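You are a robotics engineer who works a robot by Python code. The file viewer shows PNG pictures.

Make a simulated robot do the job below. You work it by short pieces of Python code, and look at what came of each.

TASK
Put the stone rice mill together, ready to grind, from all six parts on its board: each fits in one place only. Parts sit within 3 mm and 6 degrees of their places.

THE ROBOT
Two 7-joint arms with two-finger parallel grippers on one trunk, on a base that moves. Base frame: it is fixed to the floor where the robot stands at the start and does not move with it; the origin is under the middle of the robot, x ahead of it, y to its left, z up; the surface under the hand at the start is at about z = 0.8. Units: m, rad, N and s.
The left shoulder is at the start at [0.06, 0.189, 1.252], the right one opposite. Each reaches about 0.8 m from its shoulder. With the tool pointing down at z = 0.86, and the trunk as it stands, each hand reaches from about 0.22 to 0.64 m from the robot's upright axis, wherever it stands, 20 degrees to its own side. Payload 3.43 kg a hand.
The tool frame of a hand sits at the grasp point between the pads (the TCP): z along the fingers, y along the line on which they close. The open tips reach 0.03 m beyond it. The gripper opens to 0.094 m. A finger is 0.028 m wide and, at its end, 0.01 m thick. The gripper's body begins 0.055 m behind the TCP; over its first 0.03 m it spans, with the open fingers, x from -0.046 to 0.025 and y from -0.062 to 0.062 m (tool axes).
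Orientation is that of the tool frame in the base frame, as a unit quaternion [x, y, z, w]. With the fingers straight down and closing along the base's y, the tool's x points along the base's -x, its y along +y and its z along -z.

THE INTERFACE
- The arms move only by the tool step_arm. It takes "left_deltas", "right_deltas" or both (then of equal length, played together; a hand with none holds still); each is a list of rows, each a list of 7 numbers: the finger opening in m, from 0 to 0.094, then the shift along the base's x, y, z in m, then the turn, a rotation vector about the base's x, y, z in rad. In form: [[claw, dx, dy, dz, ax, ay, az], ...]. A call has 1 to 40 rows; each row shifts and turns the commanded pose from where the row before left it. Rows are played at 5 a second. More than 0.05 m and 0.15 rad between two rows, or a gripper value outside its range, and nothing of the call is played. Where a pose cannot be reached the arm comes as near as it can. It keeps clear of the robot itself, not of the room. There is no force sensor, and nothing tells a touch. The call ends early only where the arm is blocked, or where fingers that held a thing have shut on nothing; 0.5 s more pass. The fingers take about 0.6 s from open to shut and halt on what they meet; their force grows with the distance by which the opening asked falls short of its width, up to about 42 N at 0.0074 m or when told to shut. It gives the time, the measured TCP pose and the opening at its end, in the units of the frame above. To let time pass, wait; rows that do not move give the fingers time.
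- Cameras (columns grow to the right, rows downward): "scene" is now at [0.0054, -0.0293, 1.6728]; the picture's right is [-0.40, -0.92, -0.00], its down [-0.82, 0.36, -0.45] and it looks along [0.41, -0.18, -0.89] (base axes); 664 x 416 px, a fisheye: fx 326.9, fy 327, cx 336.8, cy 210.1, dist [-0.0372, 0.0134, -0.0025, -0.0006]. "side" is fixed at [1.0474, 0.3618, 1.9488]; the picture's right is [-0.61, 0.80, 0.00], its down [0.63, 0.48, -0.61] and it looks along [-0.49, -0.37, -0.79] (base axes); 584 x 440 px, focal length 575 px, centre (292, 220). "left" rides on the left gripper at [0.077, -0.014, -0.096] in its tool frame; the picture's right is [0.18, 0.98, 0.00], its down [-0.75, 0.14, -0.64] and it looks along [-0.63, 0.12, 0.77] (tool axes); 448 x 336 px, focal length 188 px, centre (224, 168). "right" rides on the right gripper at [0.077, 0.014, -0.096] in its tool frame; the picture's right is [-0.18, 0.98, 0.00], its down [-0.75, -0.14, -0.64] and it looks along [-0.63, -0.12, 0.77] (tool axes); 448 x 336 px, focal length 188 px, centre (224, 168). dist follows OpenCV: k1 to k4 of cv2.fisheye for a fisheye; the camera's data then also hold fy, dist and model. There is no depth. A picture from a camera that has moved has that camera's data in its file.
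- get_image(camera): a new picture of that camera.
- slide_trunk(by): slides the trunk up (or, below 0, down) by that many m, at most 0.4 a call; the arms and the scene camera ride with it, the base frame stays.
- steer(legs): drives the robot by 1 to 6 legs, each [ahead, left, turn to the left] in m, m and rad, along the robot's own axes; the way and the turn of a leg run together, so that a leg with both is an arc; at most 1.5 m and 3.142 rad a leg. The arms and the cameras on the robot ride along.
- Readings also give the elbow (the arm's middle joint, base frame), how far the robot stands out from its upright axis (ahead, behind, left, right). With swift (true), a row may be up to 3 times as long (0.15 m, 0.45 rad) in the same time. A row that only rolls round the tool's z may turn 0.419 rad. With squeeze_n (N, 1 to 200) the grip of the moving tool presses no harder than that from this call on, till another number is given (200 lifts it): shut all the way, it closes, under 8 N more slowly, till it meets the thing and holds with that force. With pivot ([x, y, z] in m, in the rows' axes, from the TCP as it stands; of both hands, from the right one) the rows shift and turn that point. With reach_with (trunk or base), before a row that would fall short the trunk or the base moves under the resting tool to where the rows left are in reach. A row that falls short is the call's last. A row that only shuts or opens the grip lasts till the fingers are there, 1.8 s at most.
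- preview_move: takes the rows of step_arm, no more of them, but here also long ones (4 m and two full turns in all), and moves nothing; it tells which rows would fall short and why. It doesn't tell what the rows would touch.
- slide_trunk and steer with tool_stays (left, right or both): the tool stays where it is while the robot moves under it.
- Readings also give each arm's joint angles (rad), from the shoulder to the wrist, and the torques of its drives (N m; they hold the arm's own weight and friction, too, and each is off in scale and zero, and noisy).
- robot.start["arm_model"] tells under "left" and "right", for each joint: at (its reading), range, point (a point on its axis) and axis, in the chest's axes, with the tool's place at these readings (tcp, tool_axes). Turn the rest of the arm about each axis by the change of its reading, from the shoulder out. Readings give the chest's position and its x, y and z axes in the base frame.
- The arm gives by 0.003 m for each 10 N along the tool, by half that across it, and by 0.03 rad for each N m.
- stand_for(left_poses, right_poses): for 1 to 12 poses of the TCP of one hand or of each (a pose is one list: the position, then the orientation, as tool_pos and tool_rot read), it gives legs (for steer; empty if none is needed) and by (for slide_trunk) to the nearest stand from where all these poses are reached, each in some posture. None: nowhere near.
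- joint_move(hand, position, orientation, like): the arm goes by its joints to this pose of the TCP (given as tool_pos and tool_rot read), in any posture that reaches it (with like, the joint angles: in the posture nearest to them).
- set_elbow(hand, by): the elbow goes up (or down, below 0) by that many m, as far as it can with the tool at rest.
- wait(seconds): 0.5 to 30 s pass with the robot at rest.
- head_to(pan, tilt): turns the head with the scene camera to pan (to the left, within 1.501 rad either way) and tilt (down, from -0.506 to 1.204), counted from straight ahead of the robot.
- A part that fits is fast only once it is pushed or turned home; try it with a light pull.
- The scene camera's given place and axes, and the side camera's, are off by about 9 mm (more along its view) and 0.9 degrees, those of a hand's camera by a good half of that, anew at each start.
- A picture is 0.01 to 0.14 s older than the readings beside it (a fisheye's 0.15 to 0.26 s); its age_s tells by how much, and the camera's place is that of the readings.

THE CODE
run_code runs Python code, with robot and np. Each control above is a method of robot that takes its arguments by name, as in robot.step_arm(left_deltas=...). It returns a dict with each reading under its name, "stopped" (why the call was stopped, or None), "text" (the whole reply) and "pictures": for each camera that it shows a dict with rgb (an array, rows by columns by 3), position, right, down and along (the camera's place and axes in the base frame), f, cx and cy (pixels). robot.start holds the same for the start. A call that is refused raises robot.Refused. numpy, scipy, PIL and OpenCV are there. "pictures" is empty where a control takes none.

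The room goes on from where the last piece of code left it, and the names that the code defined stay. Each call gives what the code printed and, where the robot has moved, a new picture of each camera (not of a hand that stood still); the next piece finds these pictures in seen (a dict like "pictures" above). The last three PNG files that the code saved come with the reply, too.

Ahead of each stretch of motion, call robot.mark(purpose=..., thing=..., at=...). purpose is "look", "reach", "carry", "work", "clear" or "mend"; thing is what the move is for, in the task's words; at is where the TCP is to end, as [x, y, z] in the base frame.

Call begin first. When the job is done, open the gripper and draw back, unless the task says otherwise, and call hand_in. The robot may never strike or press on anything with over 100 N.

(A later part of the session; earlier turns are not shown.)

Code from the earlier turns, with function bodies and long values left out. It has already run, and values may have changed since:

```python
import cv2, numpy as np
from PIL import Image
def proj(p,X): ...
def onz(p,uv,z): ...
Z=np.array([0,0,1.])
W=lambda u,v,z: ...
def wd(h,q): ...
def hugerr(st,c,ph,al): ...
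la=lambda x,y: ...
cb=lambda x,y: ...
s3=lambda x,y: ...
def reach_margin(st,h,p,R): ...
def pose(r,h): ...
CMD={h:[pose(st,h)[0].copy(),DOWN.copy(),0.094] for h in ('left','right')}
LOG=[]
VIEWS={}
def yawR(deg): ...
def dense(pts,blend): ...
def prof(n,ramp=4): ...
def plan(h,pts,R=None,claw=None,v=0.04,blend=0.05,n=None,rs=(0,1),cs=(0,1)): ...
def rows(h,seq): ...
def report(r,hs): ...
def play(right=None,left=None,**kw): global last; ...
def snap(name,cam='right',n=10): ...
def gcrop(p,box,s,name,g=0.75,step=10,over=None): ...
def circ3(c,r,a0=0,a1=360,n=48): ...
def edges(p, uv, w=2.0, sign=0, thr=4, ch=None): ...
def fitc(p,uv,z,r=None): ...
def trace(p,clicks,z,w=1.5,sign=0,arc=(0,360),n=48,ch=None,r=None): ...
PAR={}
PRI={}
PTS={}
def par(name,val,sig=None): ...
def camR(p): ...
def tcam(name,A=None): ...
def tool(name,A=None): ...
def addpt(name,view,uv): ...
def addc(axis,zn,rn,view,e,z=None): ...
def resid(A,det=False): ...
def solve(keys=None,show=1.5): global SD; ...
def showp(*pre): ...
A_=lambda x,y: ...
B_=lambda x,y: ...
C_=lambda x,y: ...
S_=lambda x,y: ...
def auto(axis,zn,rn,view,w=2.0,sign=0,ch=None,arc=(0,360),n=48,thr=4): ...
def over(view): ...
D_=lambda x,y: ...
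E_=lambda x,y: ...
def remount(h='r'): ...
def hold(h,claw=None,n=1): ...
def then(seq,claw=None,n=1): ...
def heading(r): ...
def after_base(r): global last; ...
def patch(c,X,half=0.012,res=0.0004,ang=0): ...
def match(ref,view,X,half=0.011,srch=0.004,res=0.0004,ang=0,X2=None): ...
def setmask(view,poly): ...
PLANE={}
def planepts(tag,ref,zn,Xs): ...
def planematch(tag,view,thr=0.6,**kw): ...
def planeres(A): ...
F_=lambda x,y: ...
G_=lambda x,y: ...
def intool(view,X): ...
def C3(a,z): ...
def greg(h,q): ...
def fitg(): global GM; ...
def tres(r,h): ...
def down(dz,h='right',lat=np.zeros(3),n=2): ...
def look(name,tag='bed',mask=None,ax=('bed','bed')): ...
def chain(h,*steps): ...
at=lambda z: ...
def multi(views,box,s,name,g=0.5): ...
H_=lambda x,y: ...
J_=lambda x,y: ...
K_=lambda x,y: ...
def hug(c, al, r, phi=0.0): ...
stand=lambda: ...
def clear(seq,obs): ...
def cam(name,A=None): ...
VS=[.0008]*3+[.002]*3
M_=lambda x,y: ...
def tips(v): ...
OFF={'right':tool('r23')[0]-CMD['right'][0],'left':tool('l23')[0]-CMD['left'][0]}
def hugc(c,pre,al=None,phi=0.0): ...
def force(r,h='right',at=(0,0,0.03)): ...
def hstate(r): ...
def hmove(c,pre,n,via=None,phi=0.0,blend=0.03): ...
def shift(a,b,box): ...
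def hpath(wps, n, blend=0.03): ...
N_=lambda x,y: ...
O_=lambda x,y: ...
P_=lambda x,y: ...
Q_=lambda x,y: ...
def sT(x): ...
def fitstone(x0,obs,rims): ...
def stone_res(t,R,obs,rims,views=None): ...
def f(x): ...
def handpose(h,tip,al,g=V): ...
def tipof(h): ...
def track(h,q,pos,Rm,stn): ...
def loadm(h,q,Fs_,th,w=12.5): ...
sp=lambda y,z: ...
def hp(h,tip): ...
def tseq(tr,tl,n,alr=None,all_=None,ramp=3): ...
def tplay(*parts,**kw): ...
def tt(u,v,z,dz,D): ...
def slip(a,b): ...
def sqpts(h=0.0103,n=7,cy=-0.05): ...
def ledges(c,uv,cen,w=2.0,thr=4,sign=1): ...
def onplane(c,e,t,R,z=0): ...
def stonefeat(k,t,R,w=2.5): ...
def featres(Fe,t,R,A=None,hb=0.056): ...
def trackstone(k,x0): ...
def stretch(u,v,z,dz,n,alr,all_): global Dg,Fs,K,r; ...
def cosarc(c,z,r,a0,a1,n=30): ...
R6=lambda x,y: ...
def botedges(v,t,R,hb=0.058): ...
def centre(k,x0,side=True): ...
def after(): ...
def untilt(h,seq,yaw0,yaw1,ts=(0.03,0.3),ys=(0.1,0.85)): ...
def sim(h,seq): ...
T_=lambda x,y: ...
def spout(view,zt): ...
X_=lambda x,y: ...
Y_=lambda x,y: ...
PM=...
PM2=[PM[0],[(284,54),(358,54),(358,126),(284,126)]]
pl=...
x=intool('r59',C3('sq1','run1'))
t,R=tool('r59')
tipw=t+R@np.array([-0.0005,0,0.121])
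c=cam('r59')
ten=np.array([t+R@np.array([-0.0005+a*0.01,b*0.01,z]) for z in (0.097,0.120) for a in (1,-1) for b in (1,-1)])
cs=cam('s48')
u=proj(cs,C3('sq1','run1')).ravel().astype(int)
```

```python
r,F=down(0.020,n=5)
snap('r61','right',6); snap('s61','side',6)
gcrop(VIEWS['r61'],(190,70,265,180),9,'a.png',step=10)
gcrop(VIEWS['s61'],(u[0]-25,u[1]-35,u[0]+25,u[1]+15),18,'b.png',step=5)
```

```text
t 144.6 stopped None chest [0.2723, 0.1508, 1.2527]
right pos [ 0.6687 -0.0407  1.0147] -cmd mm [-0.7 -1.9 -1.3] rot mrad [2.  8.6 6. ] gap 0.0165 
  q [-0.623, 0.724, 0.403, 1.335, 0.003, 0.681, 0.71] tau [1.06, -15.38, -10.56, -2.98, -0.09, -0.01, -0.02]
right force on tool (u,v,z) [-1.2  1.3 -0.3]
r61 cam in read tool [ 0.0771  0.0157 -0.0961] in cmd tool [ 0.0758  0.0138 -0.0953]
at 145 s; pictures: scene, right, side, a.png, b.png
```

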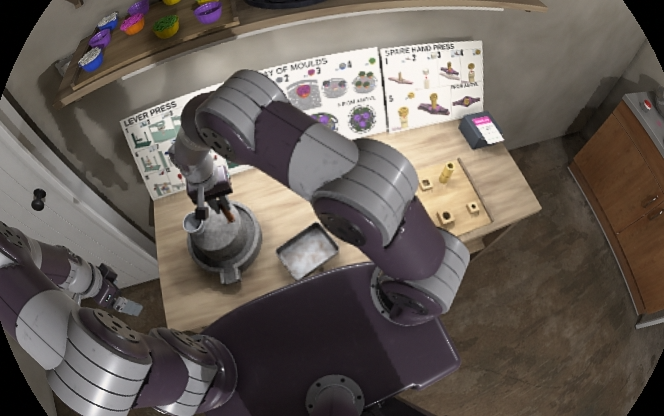

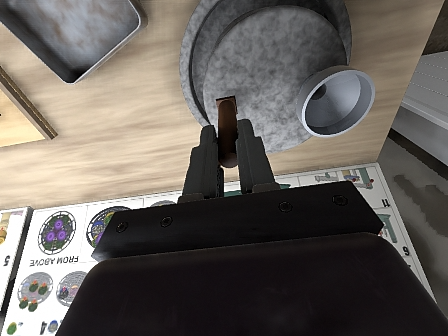

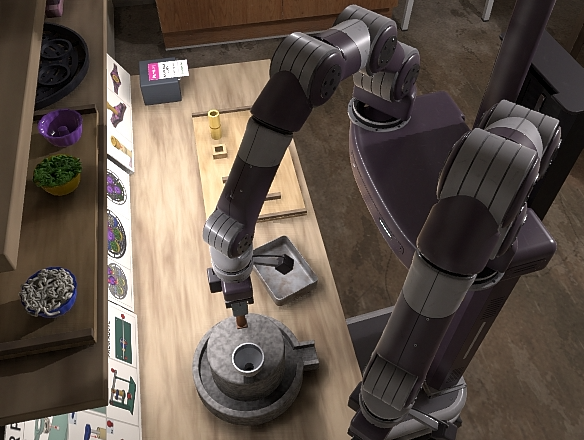

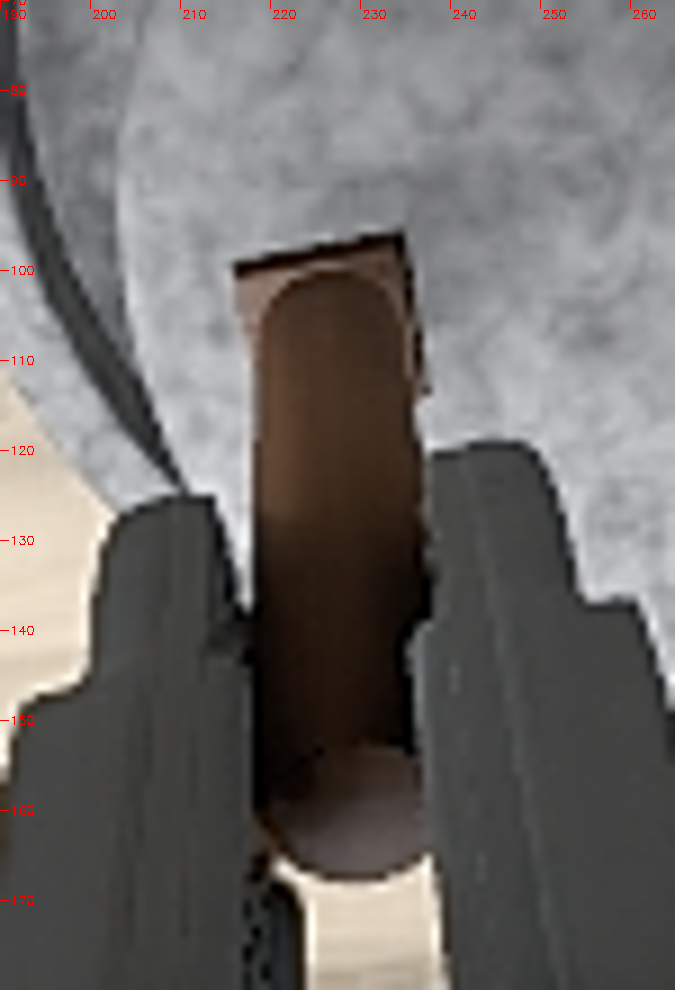

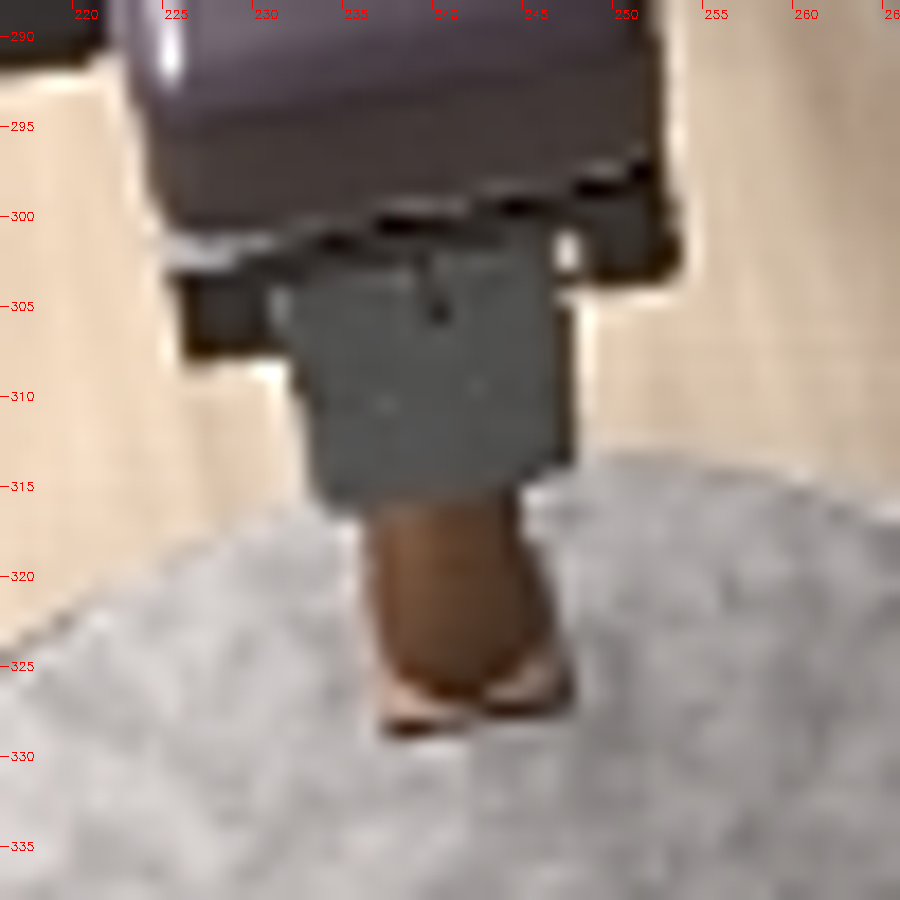

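```python
robot.mark(purpose='work',thing='handle peg',at=[0.6694,-0.0388,1.008])
r,F=down(0.009,n=3)
snap('r62','right',6); snap('s62','side',6)
gcrop(VIEWS['r62'],(190,70,265,180),9,'a.png',step=10)
gcrop(VIEWS['s62'],(u[0]-25,u[1]-35,u[0]+25,u[1]+15),18,'b.png',step=5)
```

```text
t 145.5 stopped None chest [0.2694, 0.1509, 1.2538]
right pos [ 0.6685 -0.0398  1.0121] -cmd mm [-0.9 -1.   5.1] rot mrad [1.3 6.7 4.1] gap 0.0164 
  q [-0.625, 0.735, 0.403, 1.326, 0.0, 0.679, 0.714] tau [-0.18, -10.77, -8.0, -2.32, 0.01, -0.62, 0.06]
right force on tool (u,v,z) [-2.4 -1.7 10.5]
r62 cam in read tool [ 0.0775  0.0153 -0.0977] in cmd tool [ 0.077   0.014  -0.1032]
at 146 s; pictures: scene, side, a.png, b.png
```

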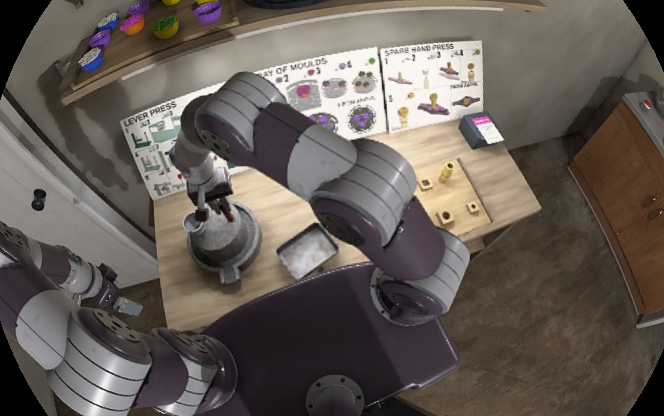

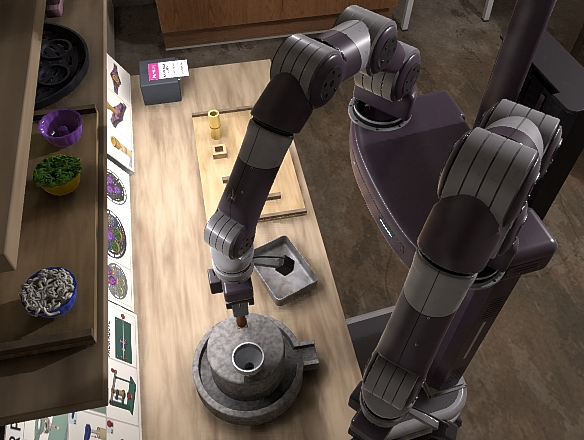

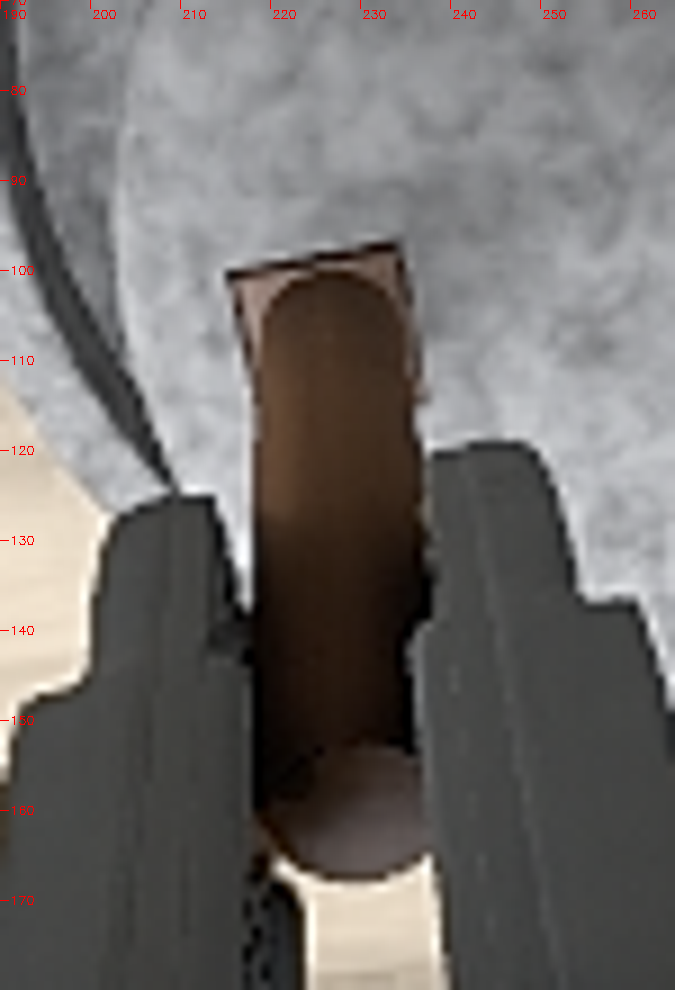

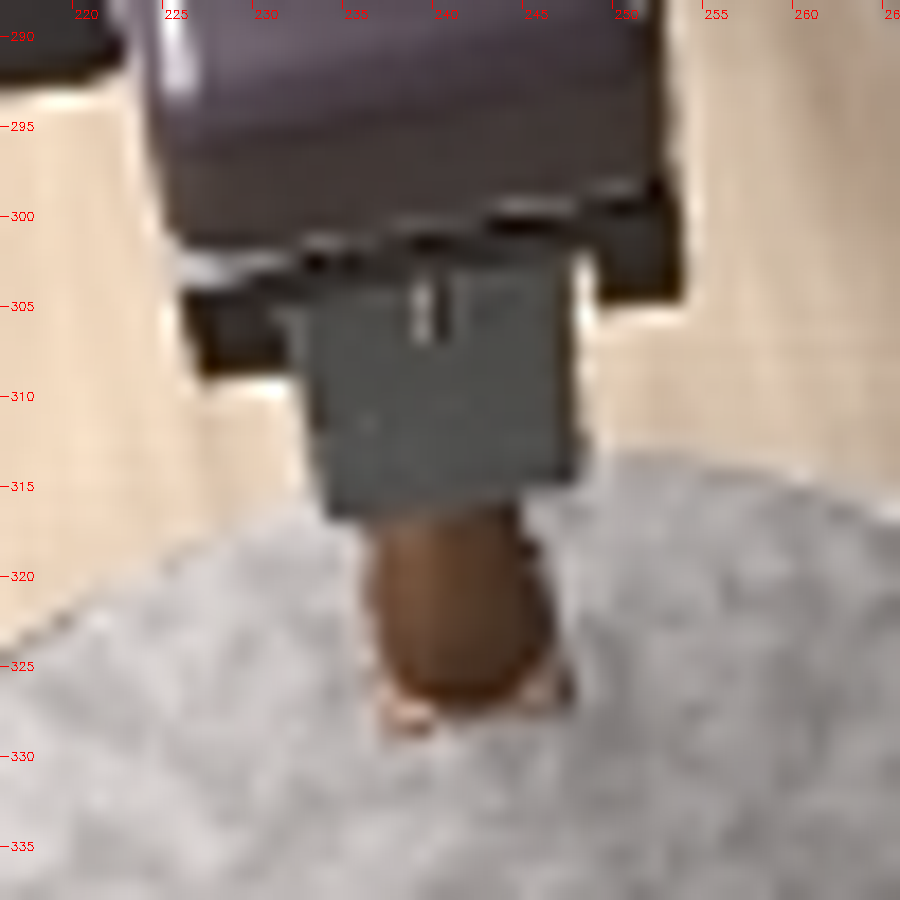

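```python
r,F=down(0.007,n=2)
snap('r63','right',6)
r,F=down(-0.0165,n=4)
snap('r64','right',6); snap('s64','side',6)
gcrop(VIEWS['r63'],(190,70,265,180),9,'a.png',step=10)
gcrop(VIEWS['r64'],(190,70,265,180),9,'b.png',step=10)
gcrop(VIEWS['s64'],(u[0]-25,u[1]-35,u[0]+25,u[1]+15),18,'c.png',step=5)
```

```text
t 146.2 stopped None chest [0.2676, 0.1523, 1.2547]
right pos [ 0.6683 -0.0396  1.0119] -cmd mm [-1.1 -0.8 11.9] rot mrad [0.6 4.8 4.1] gap 0.0165 
  q [-0.623, 0.738, 0.403, 1.325, 0.0, 0.674, 0.714] tau [0.19, -4.31, -2.83, 0.39, 0.27, -0.71, 0.03]
right force on tool (u,v,z) [-2.2 -2.5 25.1]
r63 cam in read tool [ 0.076   0.0146 -0.095 ] in cmd tool [ 0.0759  0.0133 -0.1072]
t 147.5 stopped None chest [0.2713, 0.151, 1.2535]
right pos [ 0.6683 -0.039   1.0161] -cmd mm [-1.1 -0.2 -0.4] rot mrad [1.3 6.7 4.1] gap 0.0165 
  q [-0.625, 0.719, 0.405, 1.339, 0.002, 0.677, 0.714] tau [0.6, -14.48, -10.74, -3.16, 0.07, 0.02, -0.08]
right force on tool (u,v,z) [-0.6  0.4  0.2]
r64 cam in read tool [ 0.0759  0.0151 -0.0951] in cmd tool [ 0.0761  0.0143 -0.0951]
at 148 s; pictures: scene, right, side, a.png, b.png, c.png
```

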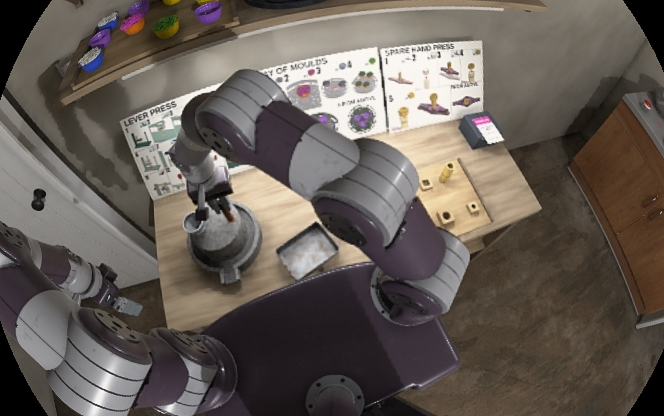

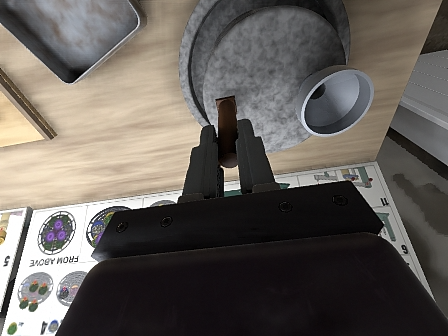

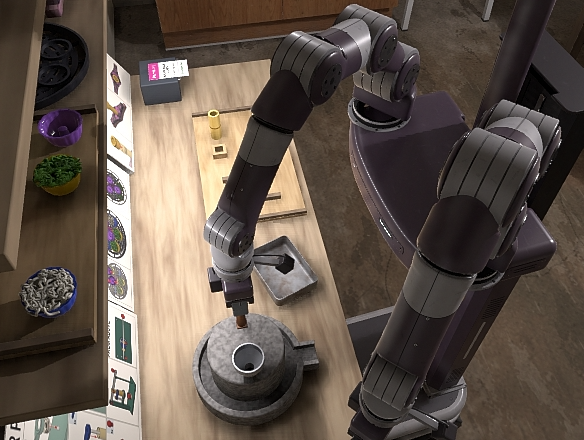

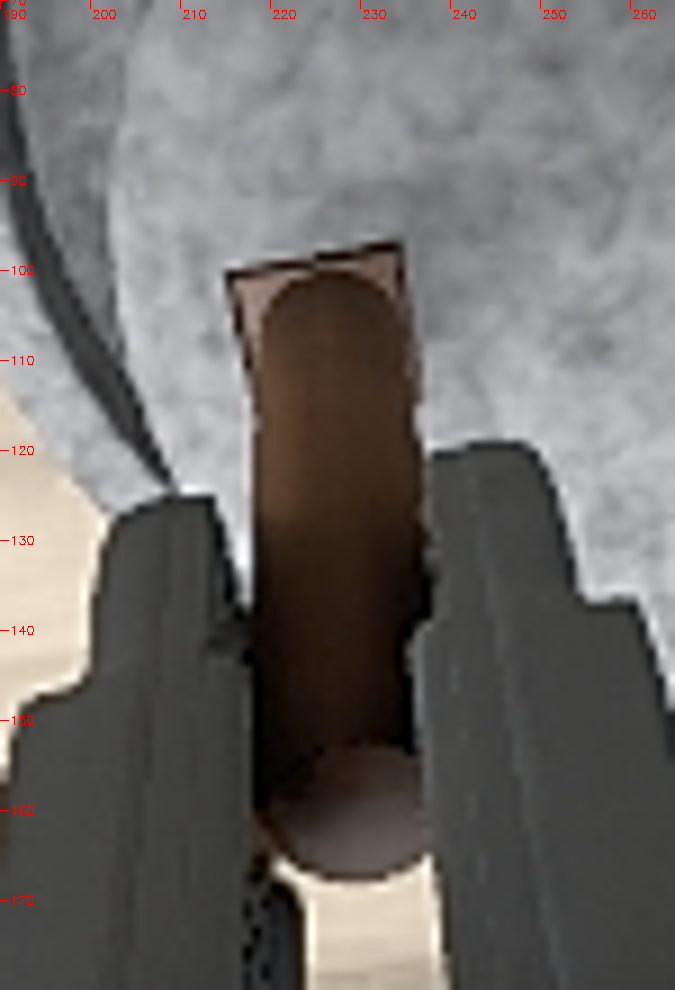

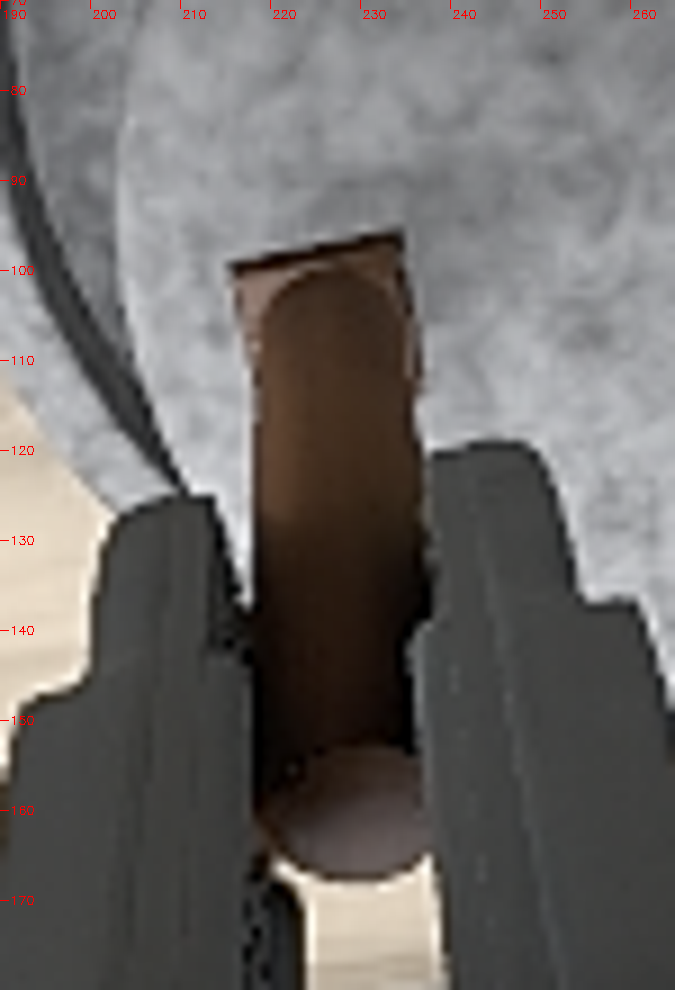

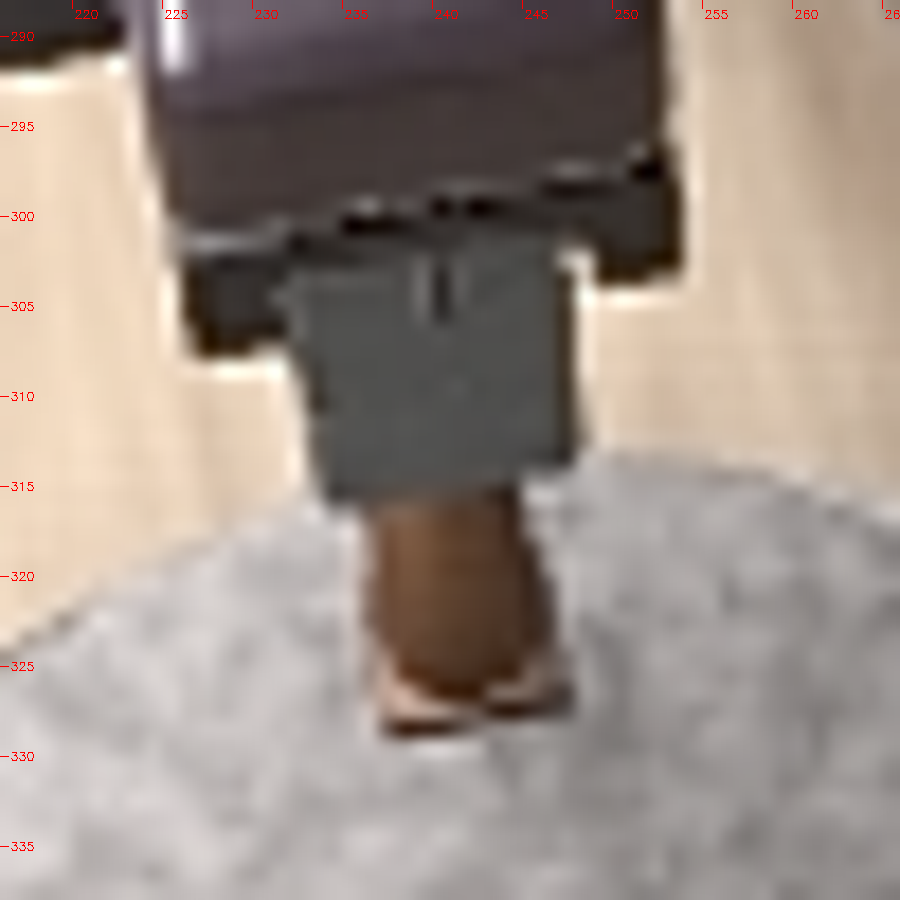

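```python
robot.mark(purpose='work',thing='handle peg',at=[0.6694,-0.0388,1.012])
r,F=down(0.0195,n=5,lat=np.array([0,-0.0003,0]))
snap('r65','right',6)
gcrop(VIEWS['r65'],(190,70,265,180),9,'a.png',step=10)
# check the sleeve in the side view
snap('s65','side',8)
cs=cam('s48'); S=C3('slv','slv'); us=proj(cs,S).ravel().astype(int)
gcrop(VIEWS['s65'],(us[0]-25,us[1]-15,us[0]+25,us[1]+35),18,'b.png',step=5,over=[proj(cs,circ3(S,0.01475,0,360,24)),proj(cs,circ3(S-0.081*Z,0.01475,0,360,24))])
```

```text
t 148.8 stopped None chest [0.2685, 0.1511, 1.2516]
right pos [ 0.6678 -0.039   1.0118] -cmd mm [-1.6  0.1 14.8] rot mrad [-1.5 -0.8  2.2] gap 0.0165 
  q [-0.625, 0.738, 0.405, 1.323, -0.005, 0.668, 0.721] tau [-0.97, -1.77, -0.46, 2.06, 0.45, -0.8, 0.01]
right force on tool (u,v,z) [-1.3 -3.9 31.7]
r65 cam in read tool [ 0.0758  0.0152 -0.0948] in cmd tool [ 0.0772  0.0142 -0.1095]
at 149 s; pictures: scene, right, side, a.png, b.png
```

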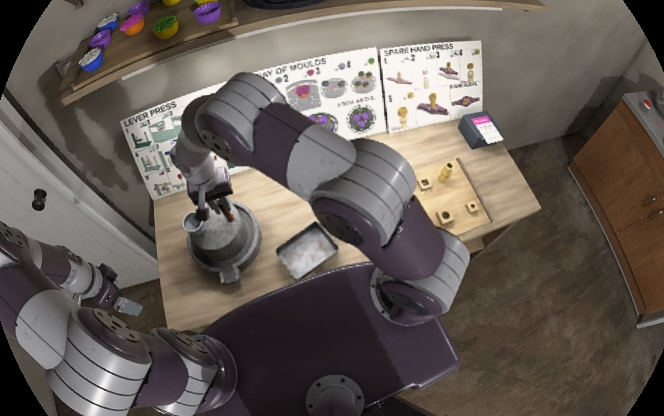

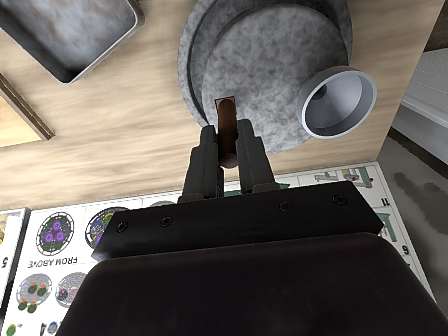

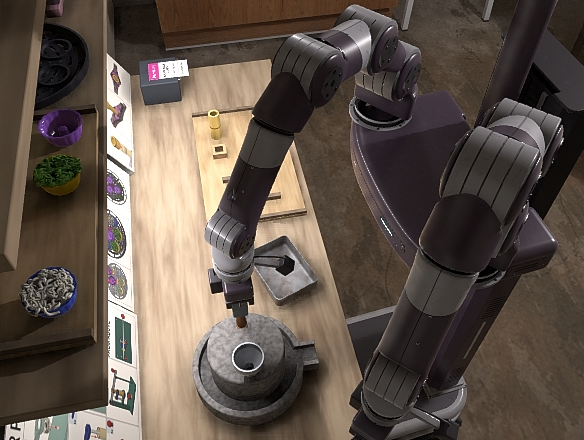

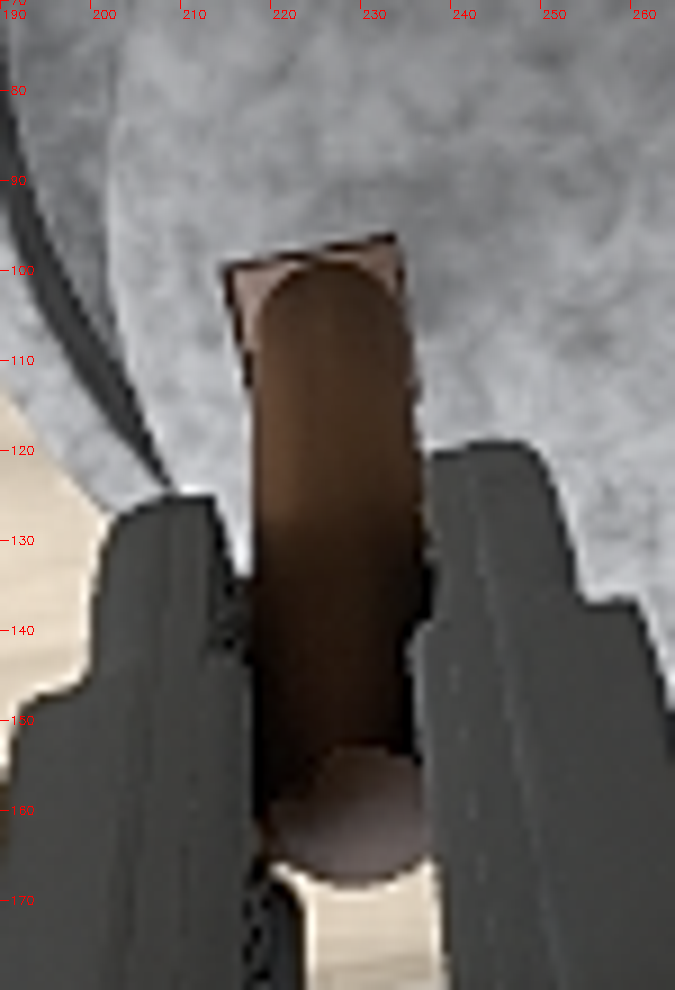

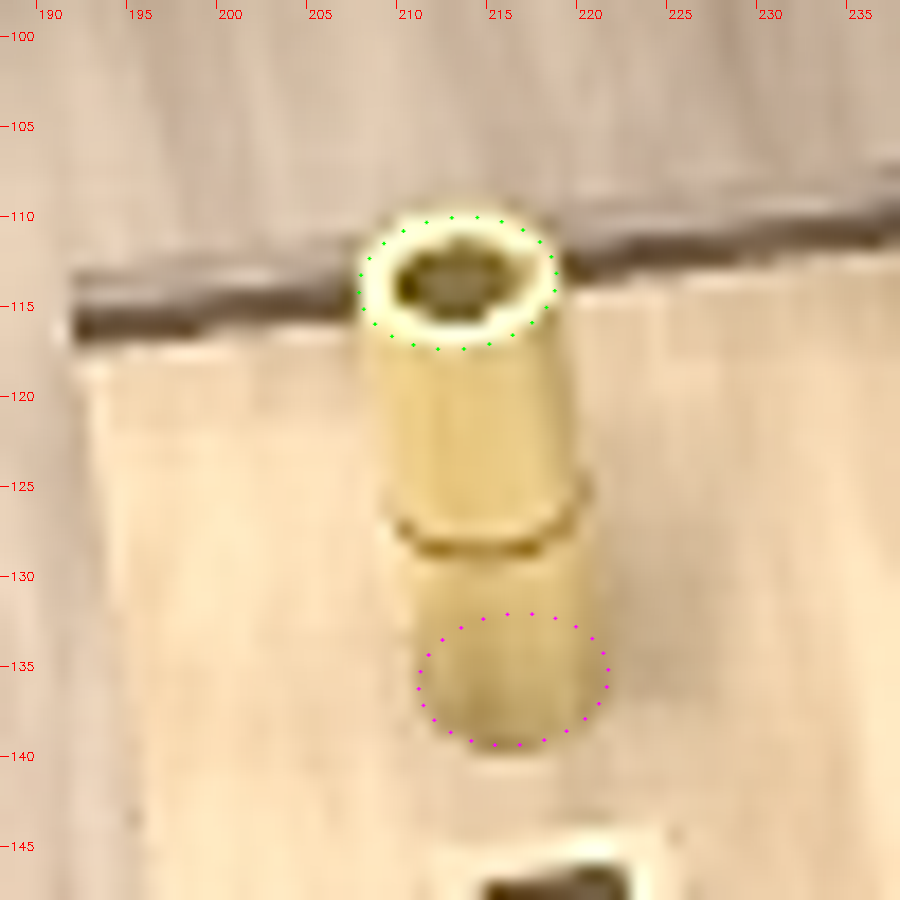

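```python
p=CMD['right'][0].copy()
robot.mark(purpose='clear',thing='handle peg',at=[p[0],p[1],1.075])
seq=chain('right',dict(pts=[np.r_[p[:2],1.0110]],n=3),(0.055,),dict(pts=[np.r_[p[:2],1.075]],n=4))
print(np.round(rows('right',seq),4))
r=play(seq)
snap('r66','right',8); snap('s66','side',8)
gcrop(VIEWS['r66'],(180,50,280,150),9,'a.png',step=10)
gcrop(VIEWS['s66'],(u[0]-30,u[1]-45,u[0]+25,u[1]+10),16,'b.png',step=5)
```

```text
[[0.     0.     0.     0.0035 0.     0.     0.    ]
 [0.     0.     0.     0.007  0.     0.     0.    ]
 [0.     0.     0.     0.0035 0.     0.     0.    ]
 [0.055  0.     0.     0.     0.     0.     0.    ]
 [0.055  0.     0.     0.0094 0.     0.     0.    ]
 [0.055  0.     0.     0.0226 0.     0.     0.    ]
 [0.055  0.     0.     0.0226 0.     0.     0.    ]
 [0.055  0.     0.     0.0094 0.     0.     0.    ]]
t 151.2 stopped None chest [0.2708, 0.1511, 1.2533]
right pos [ 0.6692 -0.0396  1.0743] -cmd mm [-0.2 -0.5 -0.7] rot mrad [1.3 6.7 4.1] gap 0.0549 
  q [-0.625, 0.613, 0.361, 1.37, 0.0, 0.796, 0.714] tau [0.41, -14.02, -10.27, -3.3, 0.01, 0.07, -0.02]
r66 cam in read tool [ 0.0776  0.0154 -0.0956] in cmd tool [ 0.0769  0.0149 -0.0953]
at 151 s; pictures: scene, right, side, a.png, b.png
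```

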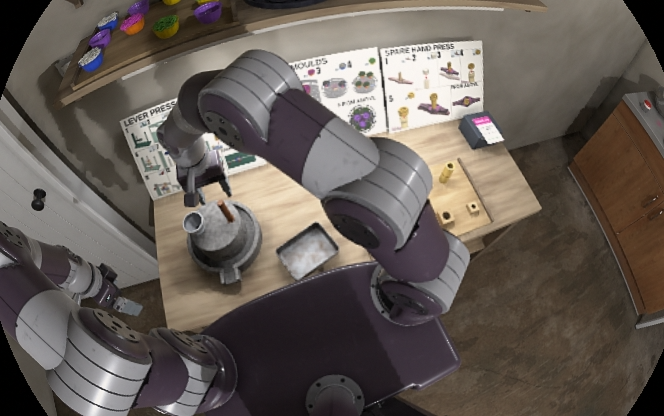

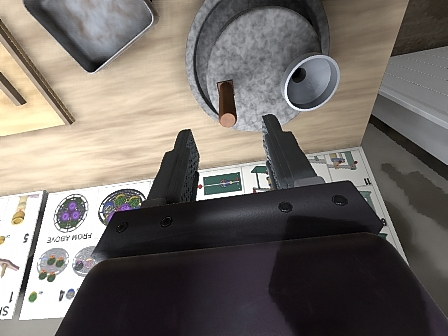

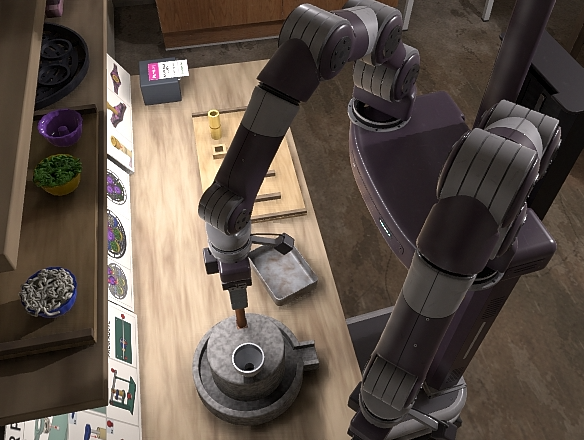

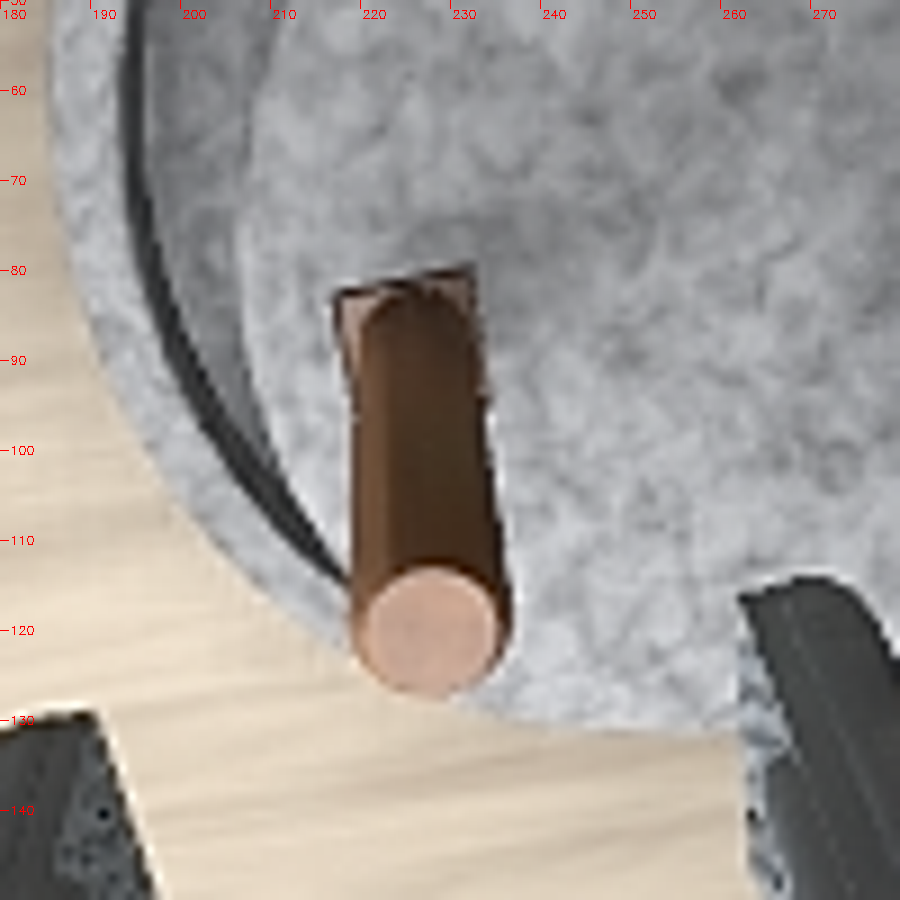

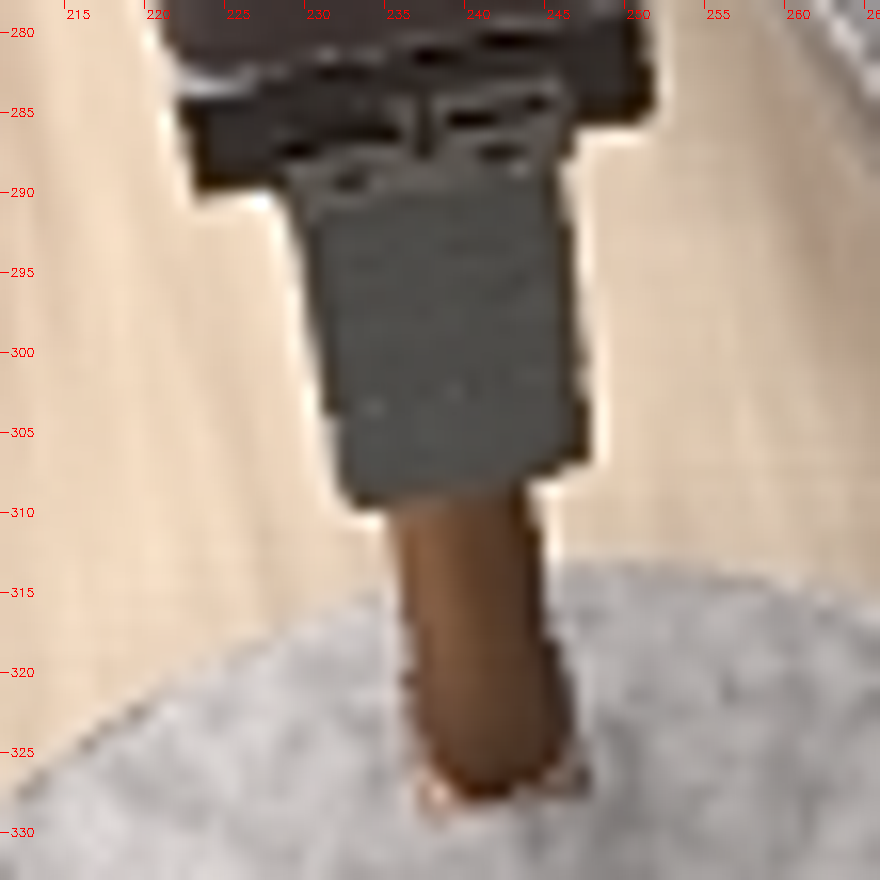

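```python
M66=[[(214,76),(236,76),(240,130),(216,130)],[(280,52),(343,52),(343,113),(280,113)],[(145,205),(178,126),(200,126),(200,205)],[(260,112),(280,112),(325,180),(268,190)]]
x=look('r66','top',M66,('sq1','run1'))
par('z_peg2',np.array([1.0115])); par('a_peg2',PAR['a_sq1'].copy())
e=auto('peg2','peg2','pegt','r66',sign=-1,w=2.5)
c=cam('r66'); cc,_,sd=fitc(c,e,1.0115,PAR['r_pegt'][0]); print(cc,sd)
gcrop(VIEWS['r66'],(210,100,245,135),24,'a.png',step=5,over=[e,proj(c,circ3(cc,0.0069,0,360,24))])
print([ (np.round(l[1]['right'][0],3), round(np.degrees(np.arctan2(-l[1]['right'][1][1,0],-l[1]['right'][1][0,0])),1)) for l in LOG[-22:]])
S=C3('slv','slv')
seq=plan('right',[W(0.55,0.15,1.07),W(0.53,-0.1,1.03),np.r_[S[:2],1.0]-OFF['right'],np.r_[S[:2],0.95]-OFF['right']],R=yawR(-80),claw=0.06,v=0.045)
print(len(seq)); print(robot.preview_move(right_deltas=rows('right',seq))['text'])
```

```text
r66 cam in read tool [ 0.0776  0.0154 -0.0956] in cmd tool [ 0.0769  0.0149 -0.0953]
top r66 10 [-0.84  1.44  0.91] [0.06 0.14 0.06]
cost 290.1 3387 {}
r66 target in tool [  0.4   0.3 155. ]
peg2 pegt r66 40 shift [0.  0.4] sd 0.17
[ 0.6695 -0.0391  1.0115] 0.16767243985454047
[(array([ 0.653, -0.058,  0.925]), np.float64(48.6)), (array([ 0.653, -0.058,  0.914]), np.float64(48.6)), (array([ 0.635, -0.077,  0.92 ]), np.float64(48.6)), (array([ 0.168, -0.386,  0.93 ]), np.float64(-41.4)), (array([ 0.168, -0.387,  0.89 ]), np.float64(-41.4)), (array([ 0.702, -0.003,  1.025]), np.float64(-41.4)), (array([0.731, 0.032, 1.006]), np.float64(-41.4)), (array([0.731, 0.032, 0.992]), np.float64(-41.4)), (array([0.731, 0.032, 0.984]), np.float64(-41.4)), (array([0.731, 0.032, 0.976]), np.float64(-41.4)), (array([0.731, 0.032, 0.971]), np.float64(-41.4)), (array([0.731, 0.032, 0.979]), np.float64(-41.4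)), (array([ 0.267, -0.463,  0.972]), np.float64(-41.4)), (array([ 0.268, -0.462,  0.931]), np.float64(-41.5)), (array([ 0.67 , -0.039,  1.049]), np.float64(-41.5)), (array([ 0.669, -0.039,  1.036]), np.float64(-41.5)), (array([ 0.669, -0.039,  1.016]), np.float64(-41.5)), (array([ 0.669, -0.039,  1.007]), np.float64(-41.5)), (array([ 0.669, -0.039,  1.   ]), np.float64(-41.5)), (array([ 0.669, -0.039,  1.017]), np.float64(-41.5)), (array([ 0.669, -0.039,  0.997]), np.float64(-41.5)), (array([ 0.669, -0.039,  1.075]), np.float64(-41.5))]
19
every row is in reach
at 151 s; pictures: scene, side, a.png
```

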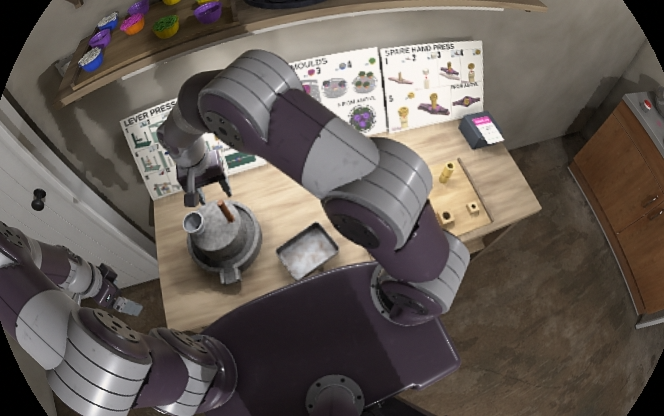

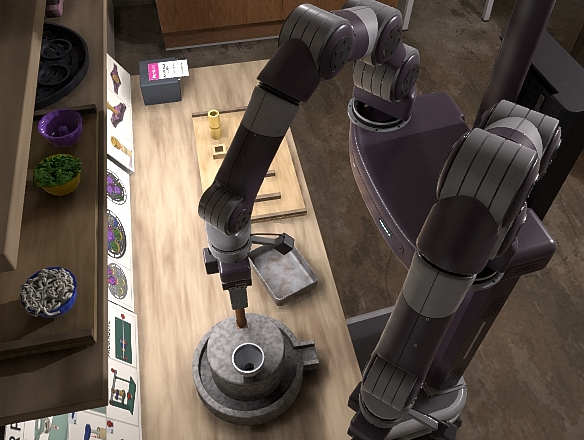

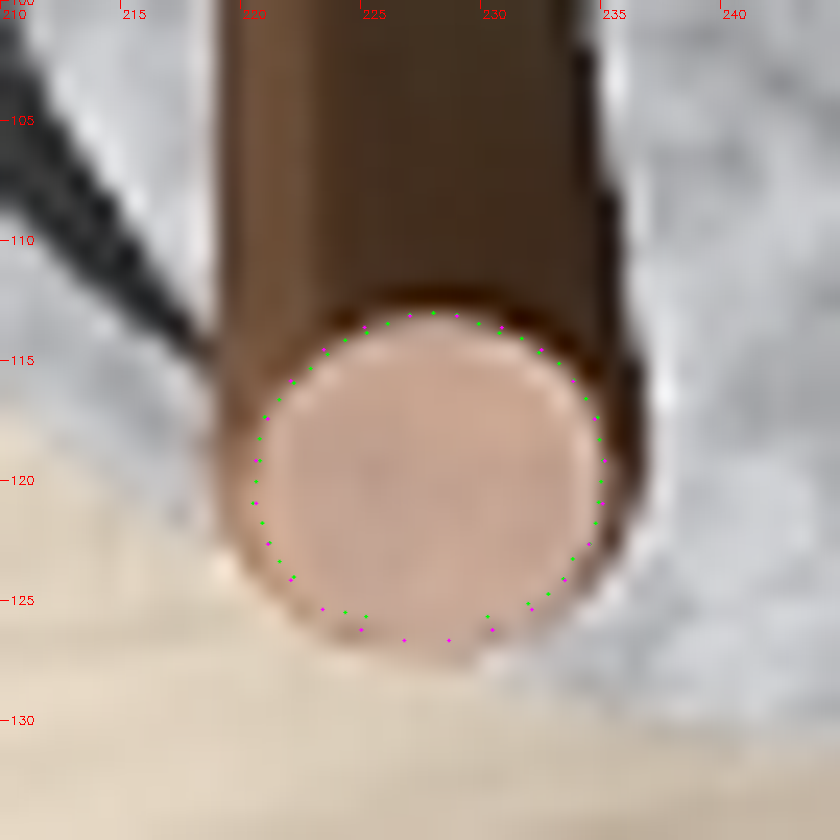

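```python
S=C3('slv','slv')
g=np.r_[S[:2],0.934]-OFF['right']
seq=plan('right',[W(0.555,0.15,1.07),W(0.53,-0.1,1.01),g+0.035*Z,g],claw=0.06,v=0.045,blend=0.04)
print(len(seq)); t=robot.preview_move(right_deltas=rows('right',seq))['text'];print(t)
assert 'every row' in t
robot.mark(purpose='reach',thing='bamboo sleeve',at=[S[0],S[1],0.891])
r=play(seq)
snap('r67','right',8); snap('s67','side',10)
par('v_r67',np.zeros(6),VS)
c=cam('r67')
gcrop(VIEWS['r67'],(180,65,280,165),9,'a.png',step=10,over=[proj(c,circ3(S,0.0097,0,360,24)),proj(c,circ3(S,0.01475,0,360,24)),proj(c,circ3(S-0.081*Z,0.01475,0,360,24))])
P2=C3('peg2','peg2')
gcrop(VIEWS['s67'],(u[0]-30,u[1]-45,u[0]+25,u[1]+10),16,'b.png',step=5,over=[proj(cs,circ3(P2,0.0069,0,360,24))])
```

```text
19
every row is in reach
t 156.0 stopped None chest [0.2699, 0.1496, 1.2537]
right pos [ 0.22   -0.5161  0.9324] -cmd mm [-0.8 -1.2 -2.2] rot mrad [3.1 6.  4.1] gap 0.0608 
  q [0.916, 0.965, 0.414, 1.148, 0.003, 0.614, -0.829] tau [0.23, -16.54, -10.21, -2.66, -0.03, 0.02, 0.01]
r67 cam in read tool [ 0.0772  0.0145 -0.0967] in cmd tool [ 0.0765  0.0128 -0.095 ]
at 156 s; pictures: scene, right, side, a.png, b.png
```

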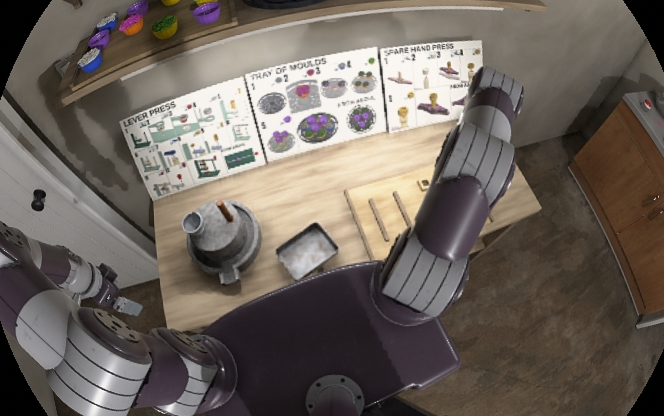

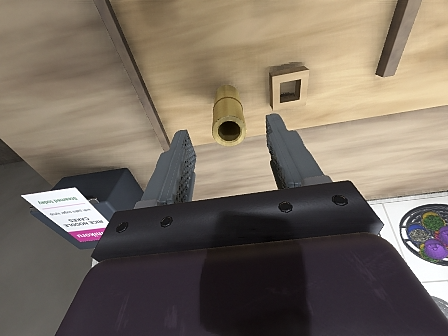

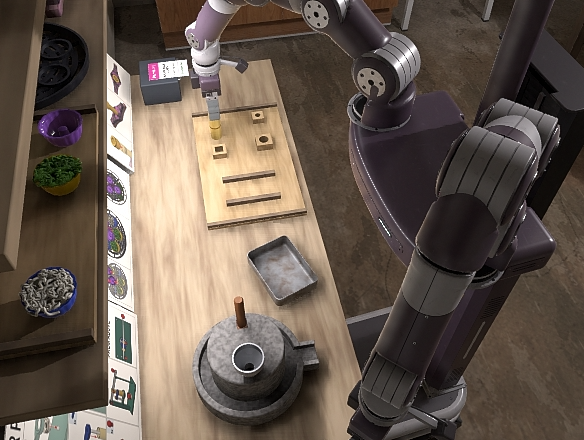

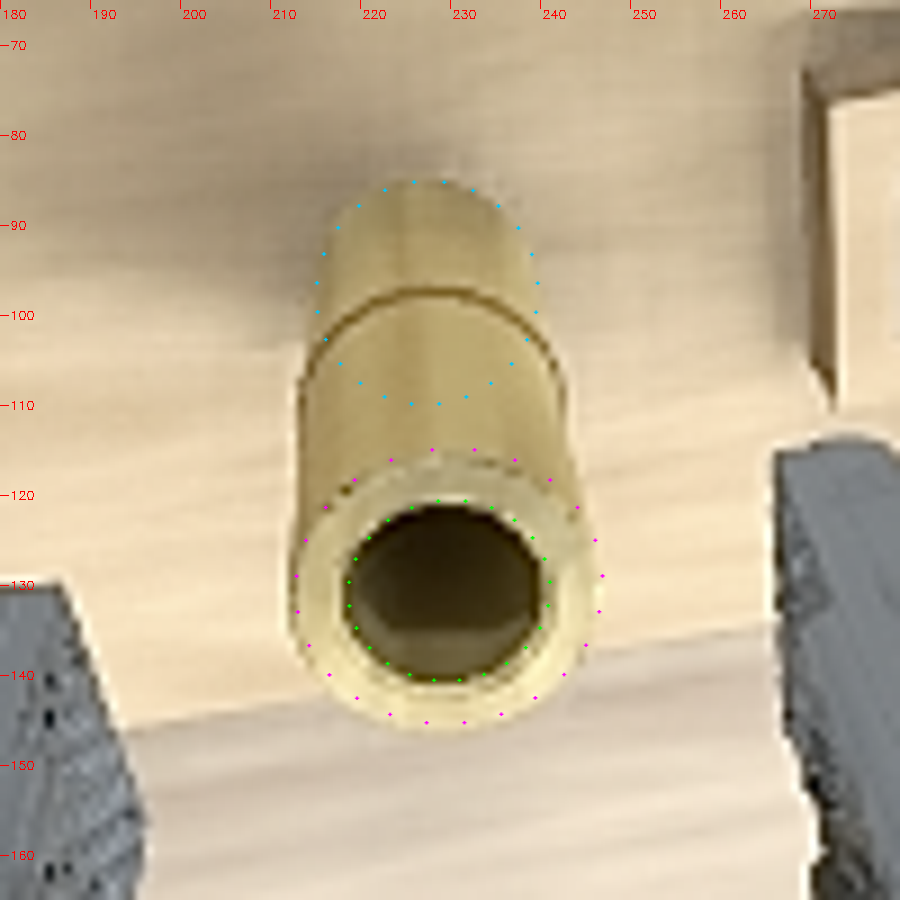

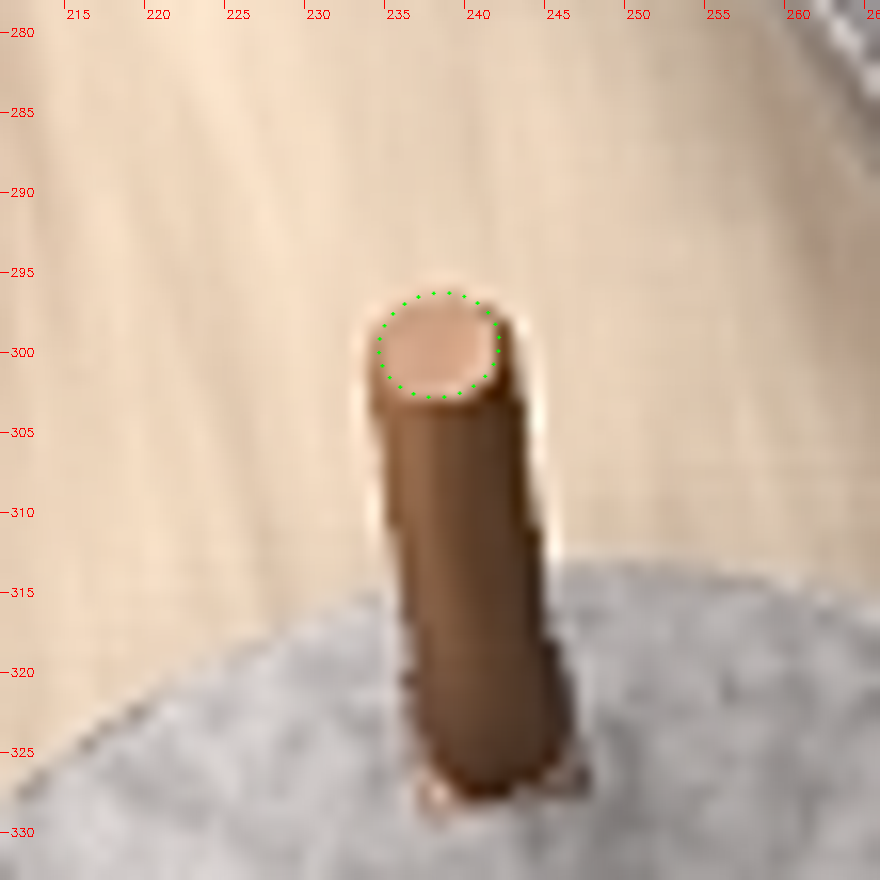

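```python
e=auto('slv','slv','si','r67',sign=1,w=2)
PRI['v_r67']=(np.zeros(6),np.array([.001]*3+[.002]*3));solve(['v_r67'],show=9)
t,R=tool('r67'); d=S-t; print(intool('r67',S)*1000,d*1000)
d[2]=0; assert np.linalg.norm(d)<0.003
g=CMD['right'][0]+d; g[2]=0.8945
seq=chain('right',dict(pts=[g],n=4,claw=0.045),(0.0,))
r=play(seq)
snap('r68','right',8)
gcrop(VIEWS['r68'],(180,85,280,195),9,'a.png',step=10)
```

```text
slv si r67 47 shift [-0.3 -0.7] sd 0.12
cost 300.1 3480 {}
[-0.6527  1.0231 41.9905] [  1.2397   0.3512 -41.9883]
t 158.1 stopped None chest [0.2699, 0.1496, 1.2537]
right pos [ 0.2203 -0.515   0.8931] -cmd mm [-1.8 -0.5 -1.4] rot mrad [6.9 4.6 4.1] gap 0.029 
  q [0.915, 1.079, 0.412, 1.075, 0.009, 0.579, -0.831] tau [0.39, -16.18, -9.97, -2.12, 0.02, -0.03, 0.03]
r68 cam in read tool [ 0.0761  0.015  -0.0959] in cmd tool [ 0.0764  0.013  -0.0951]
at 158 s; pictures: scene, right, side, a.png
```

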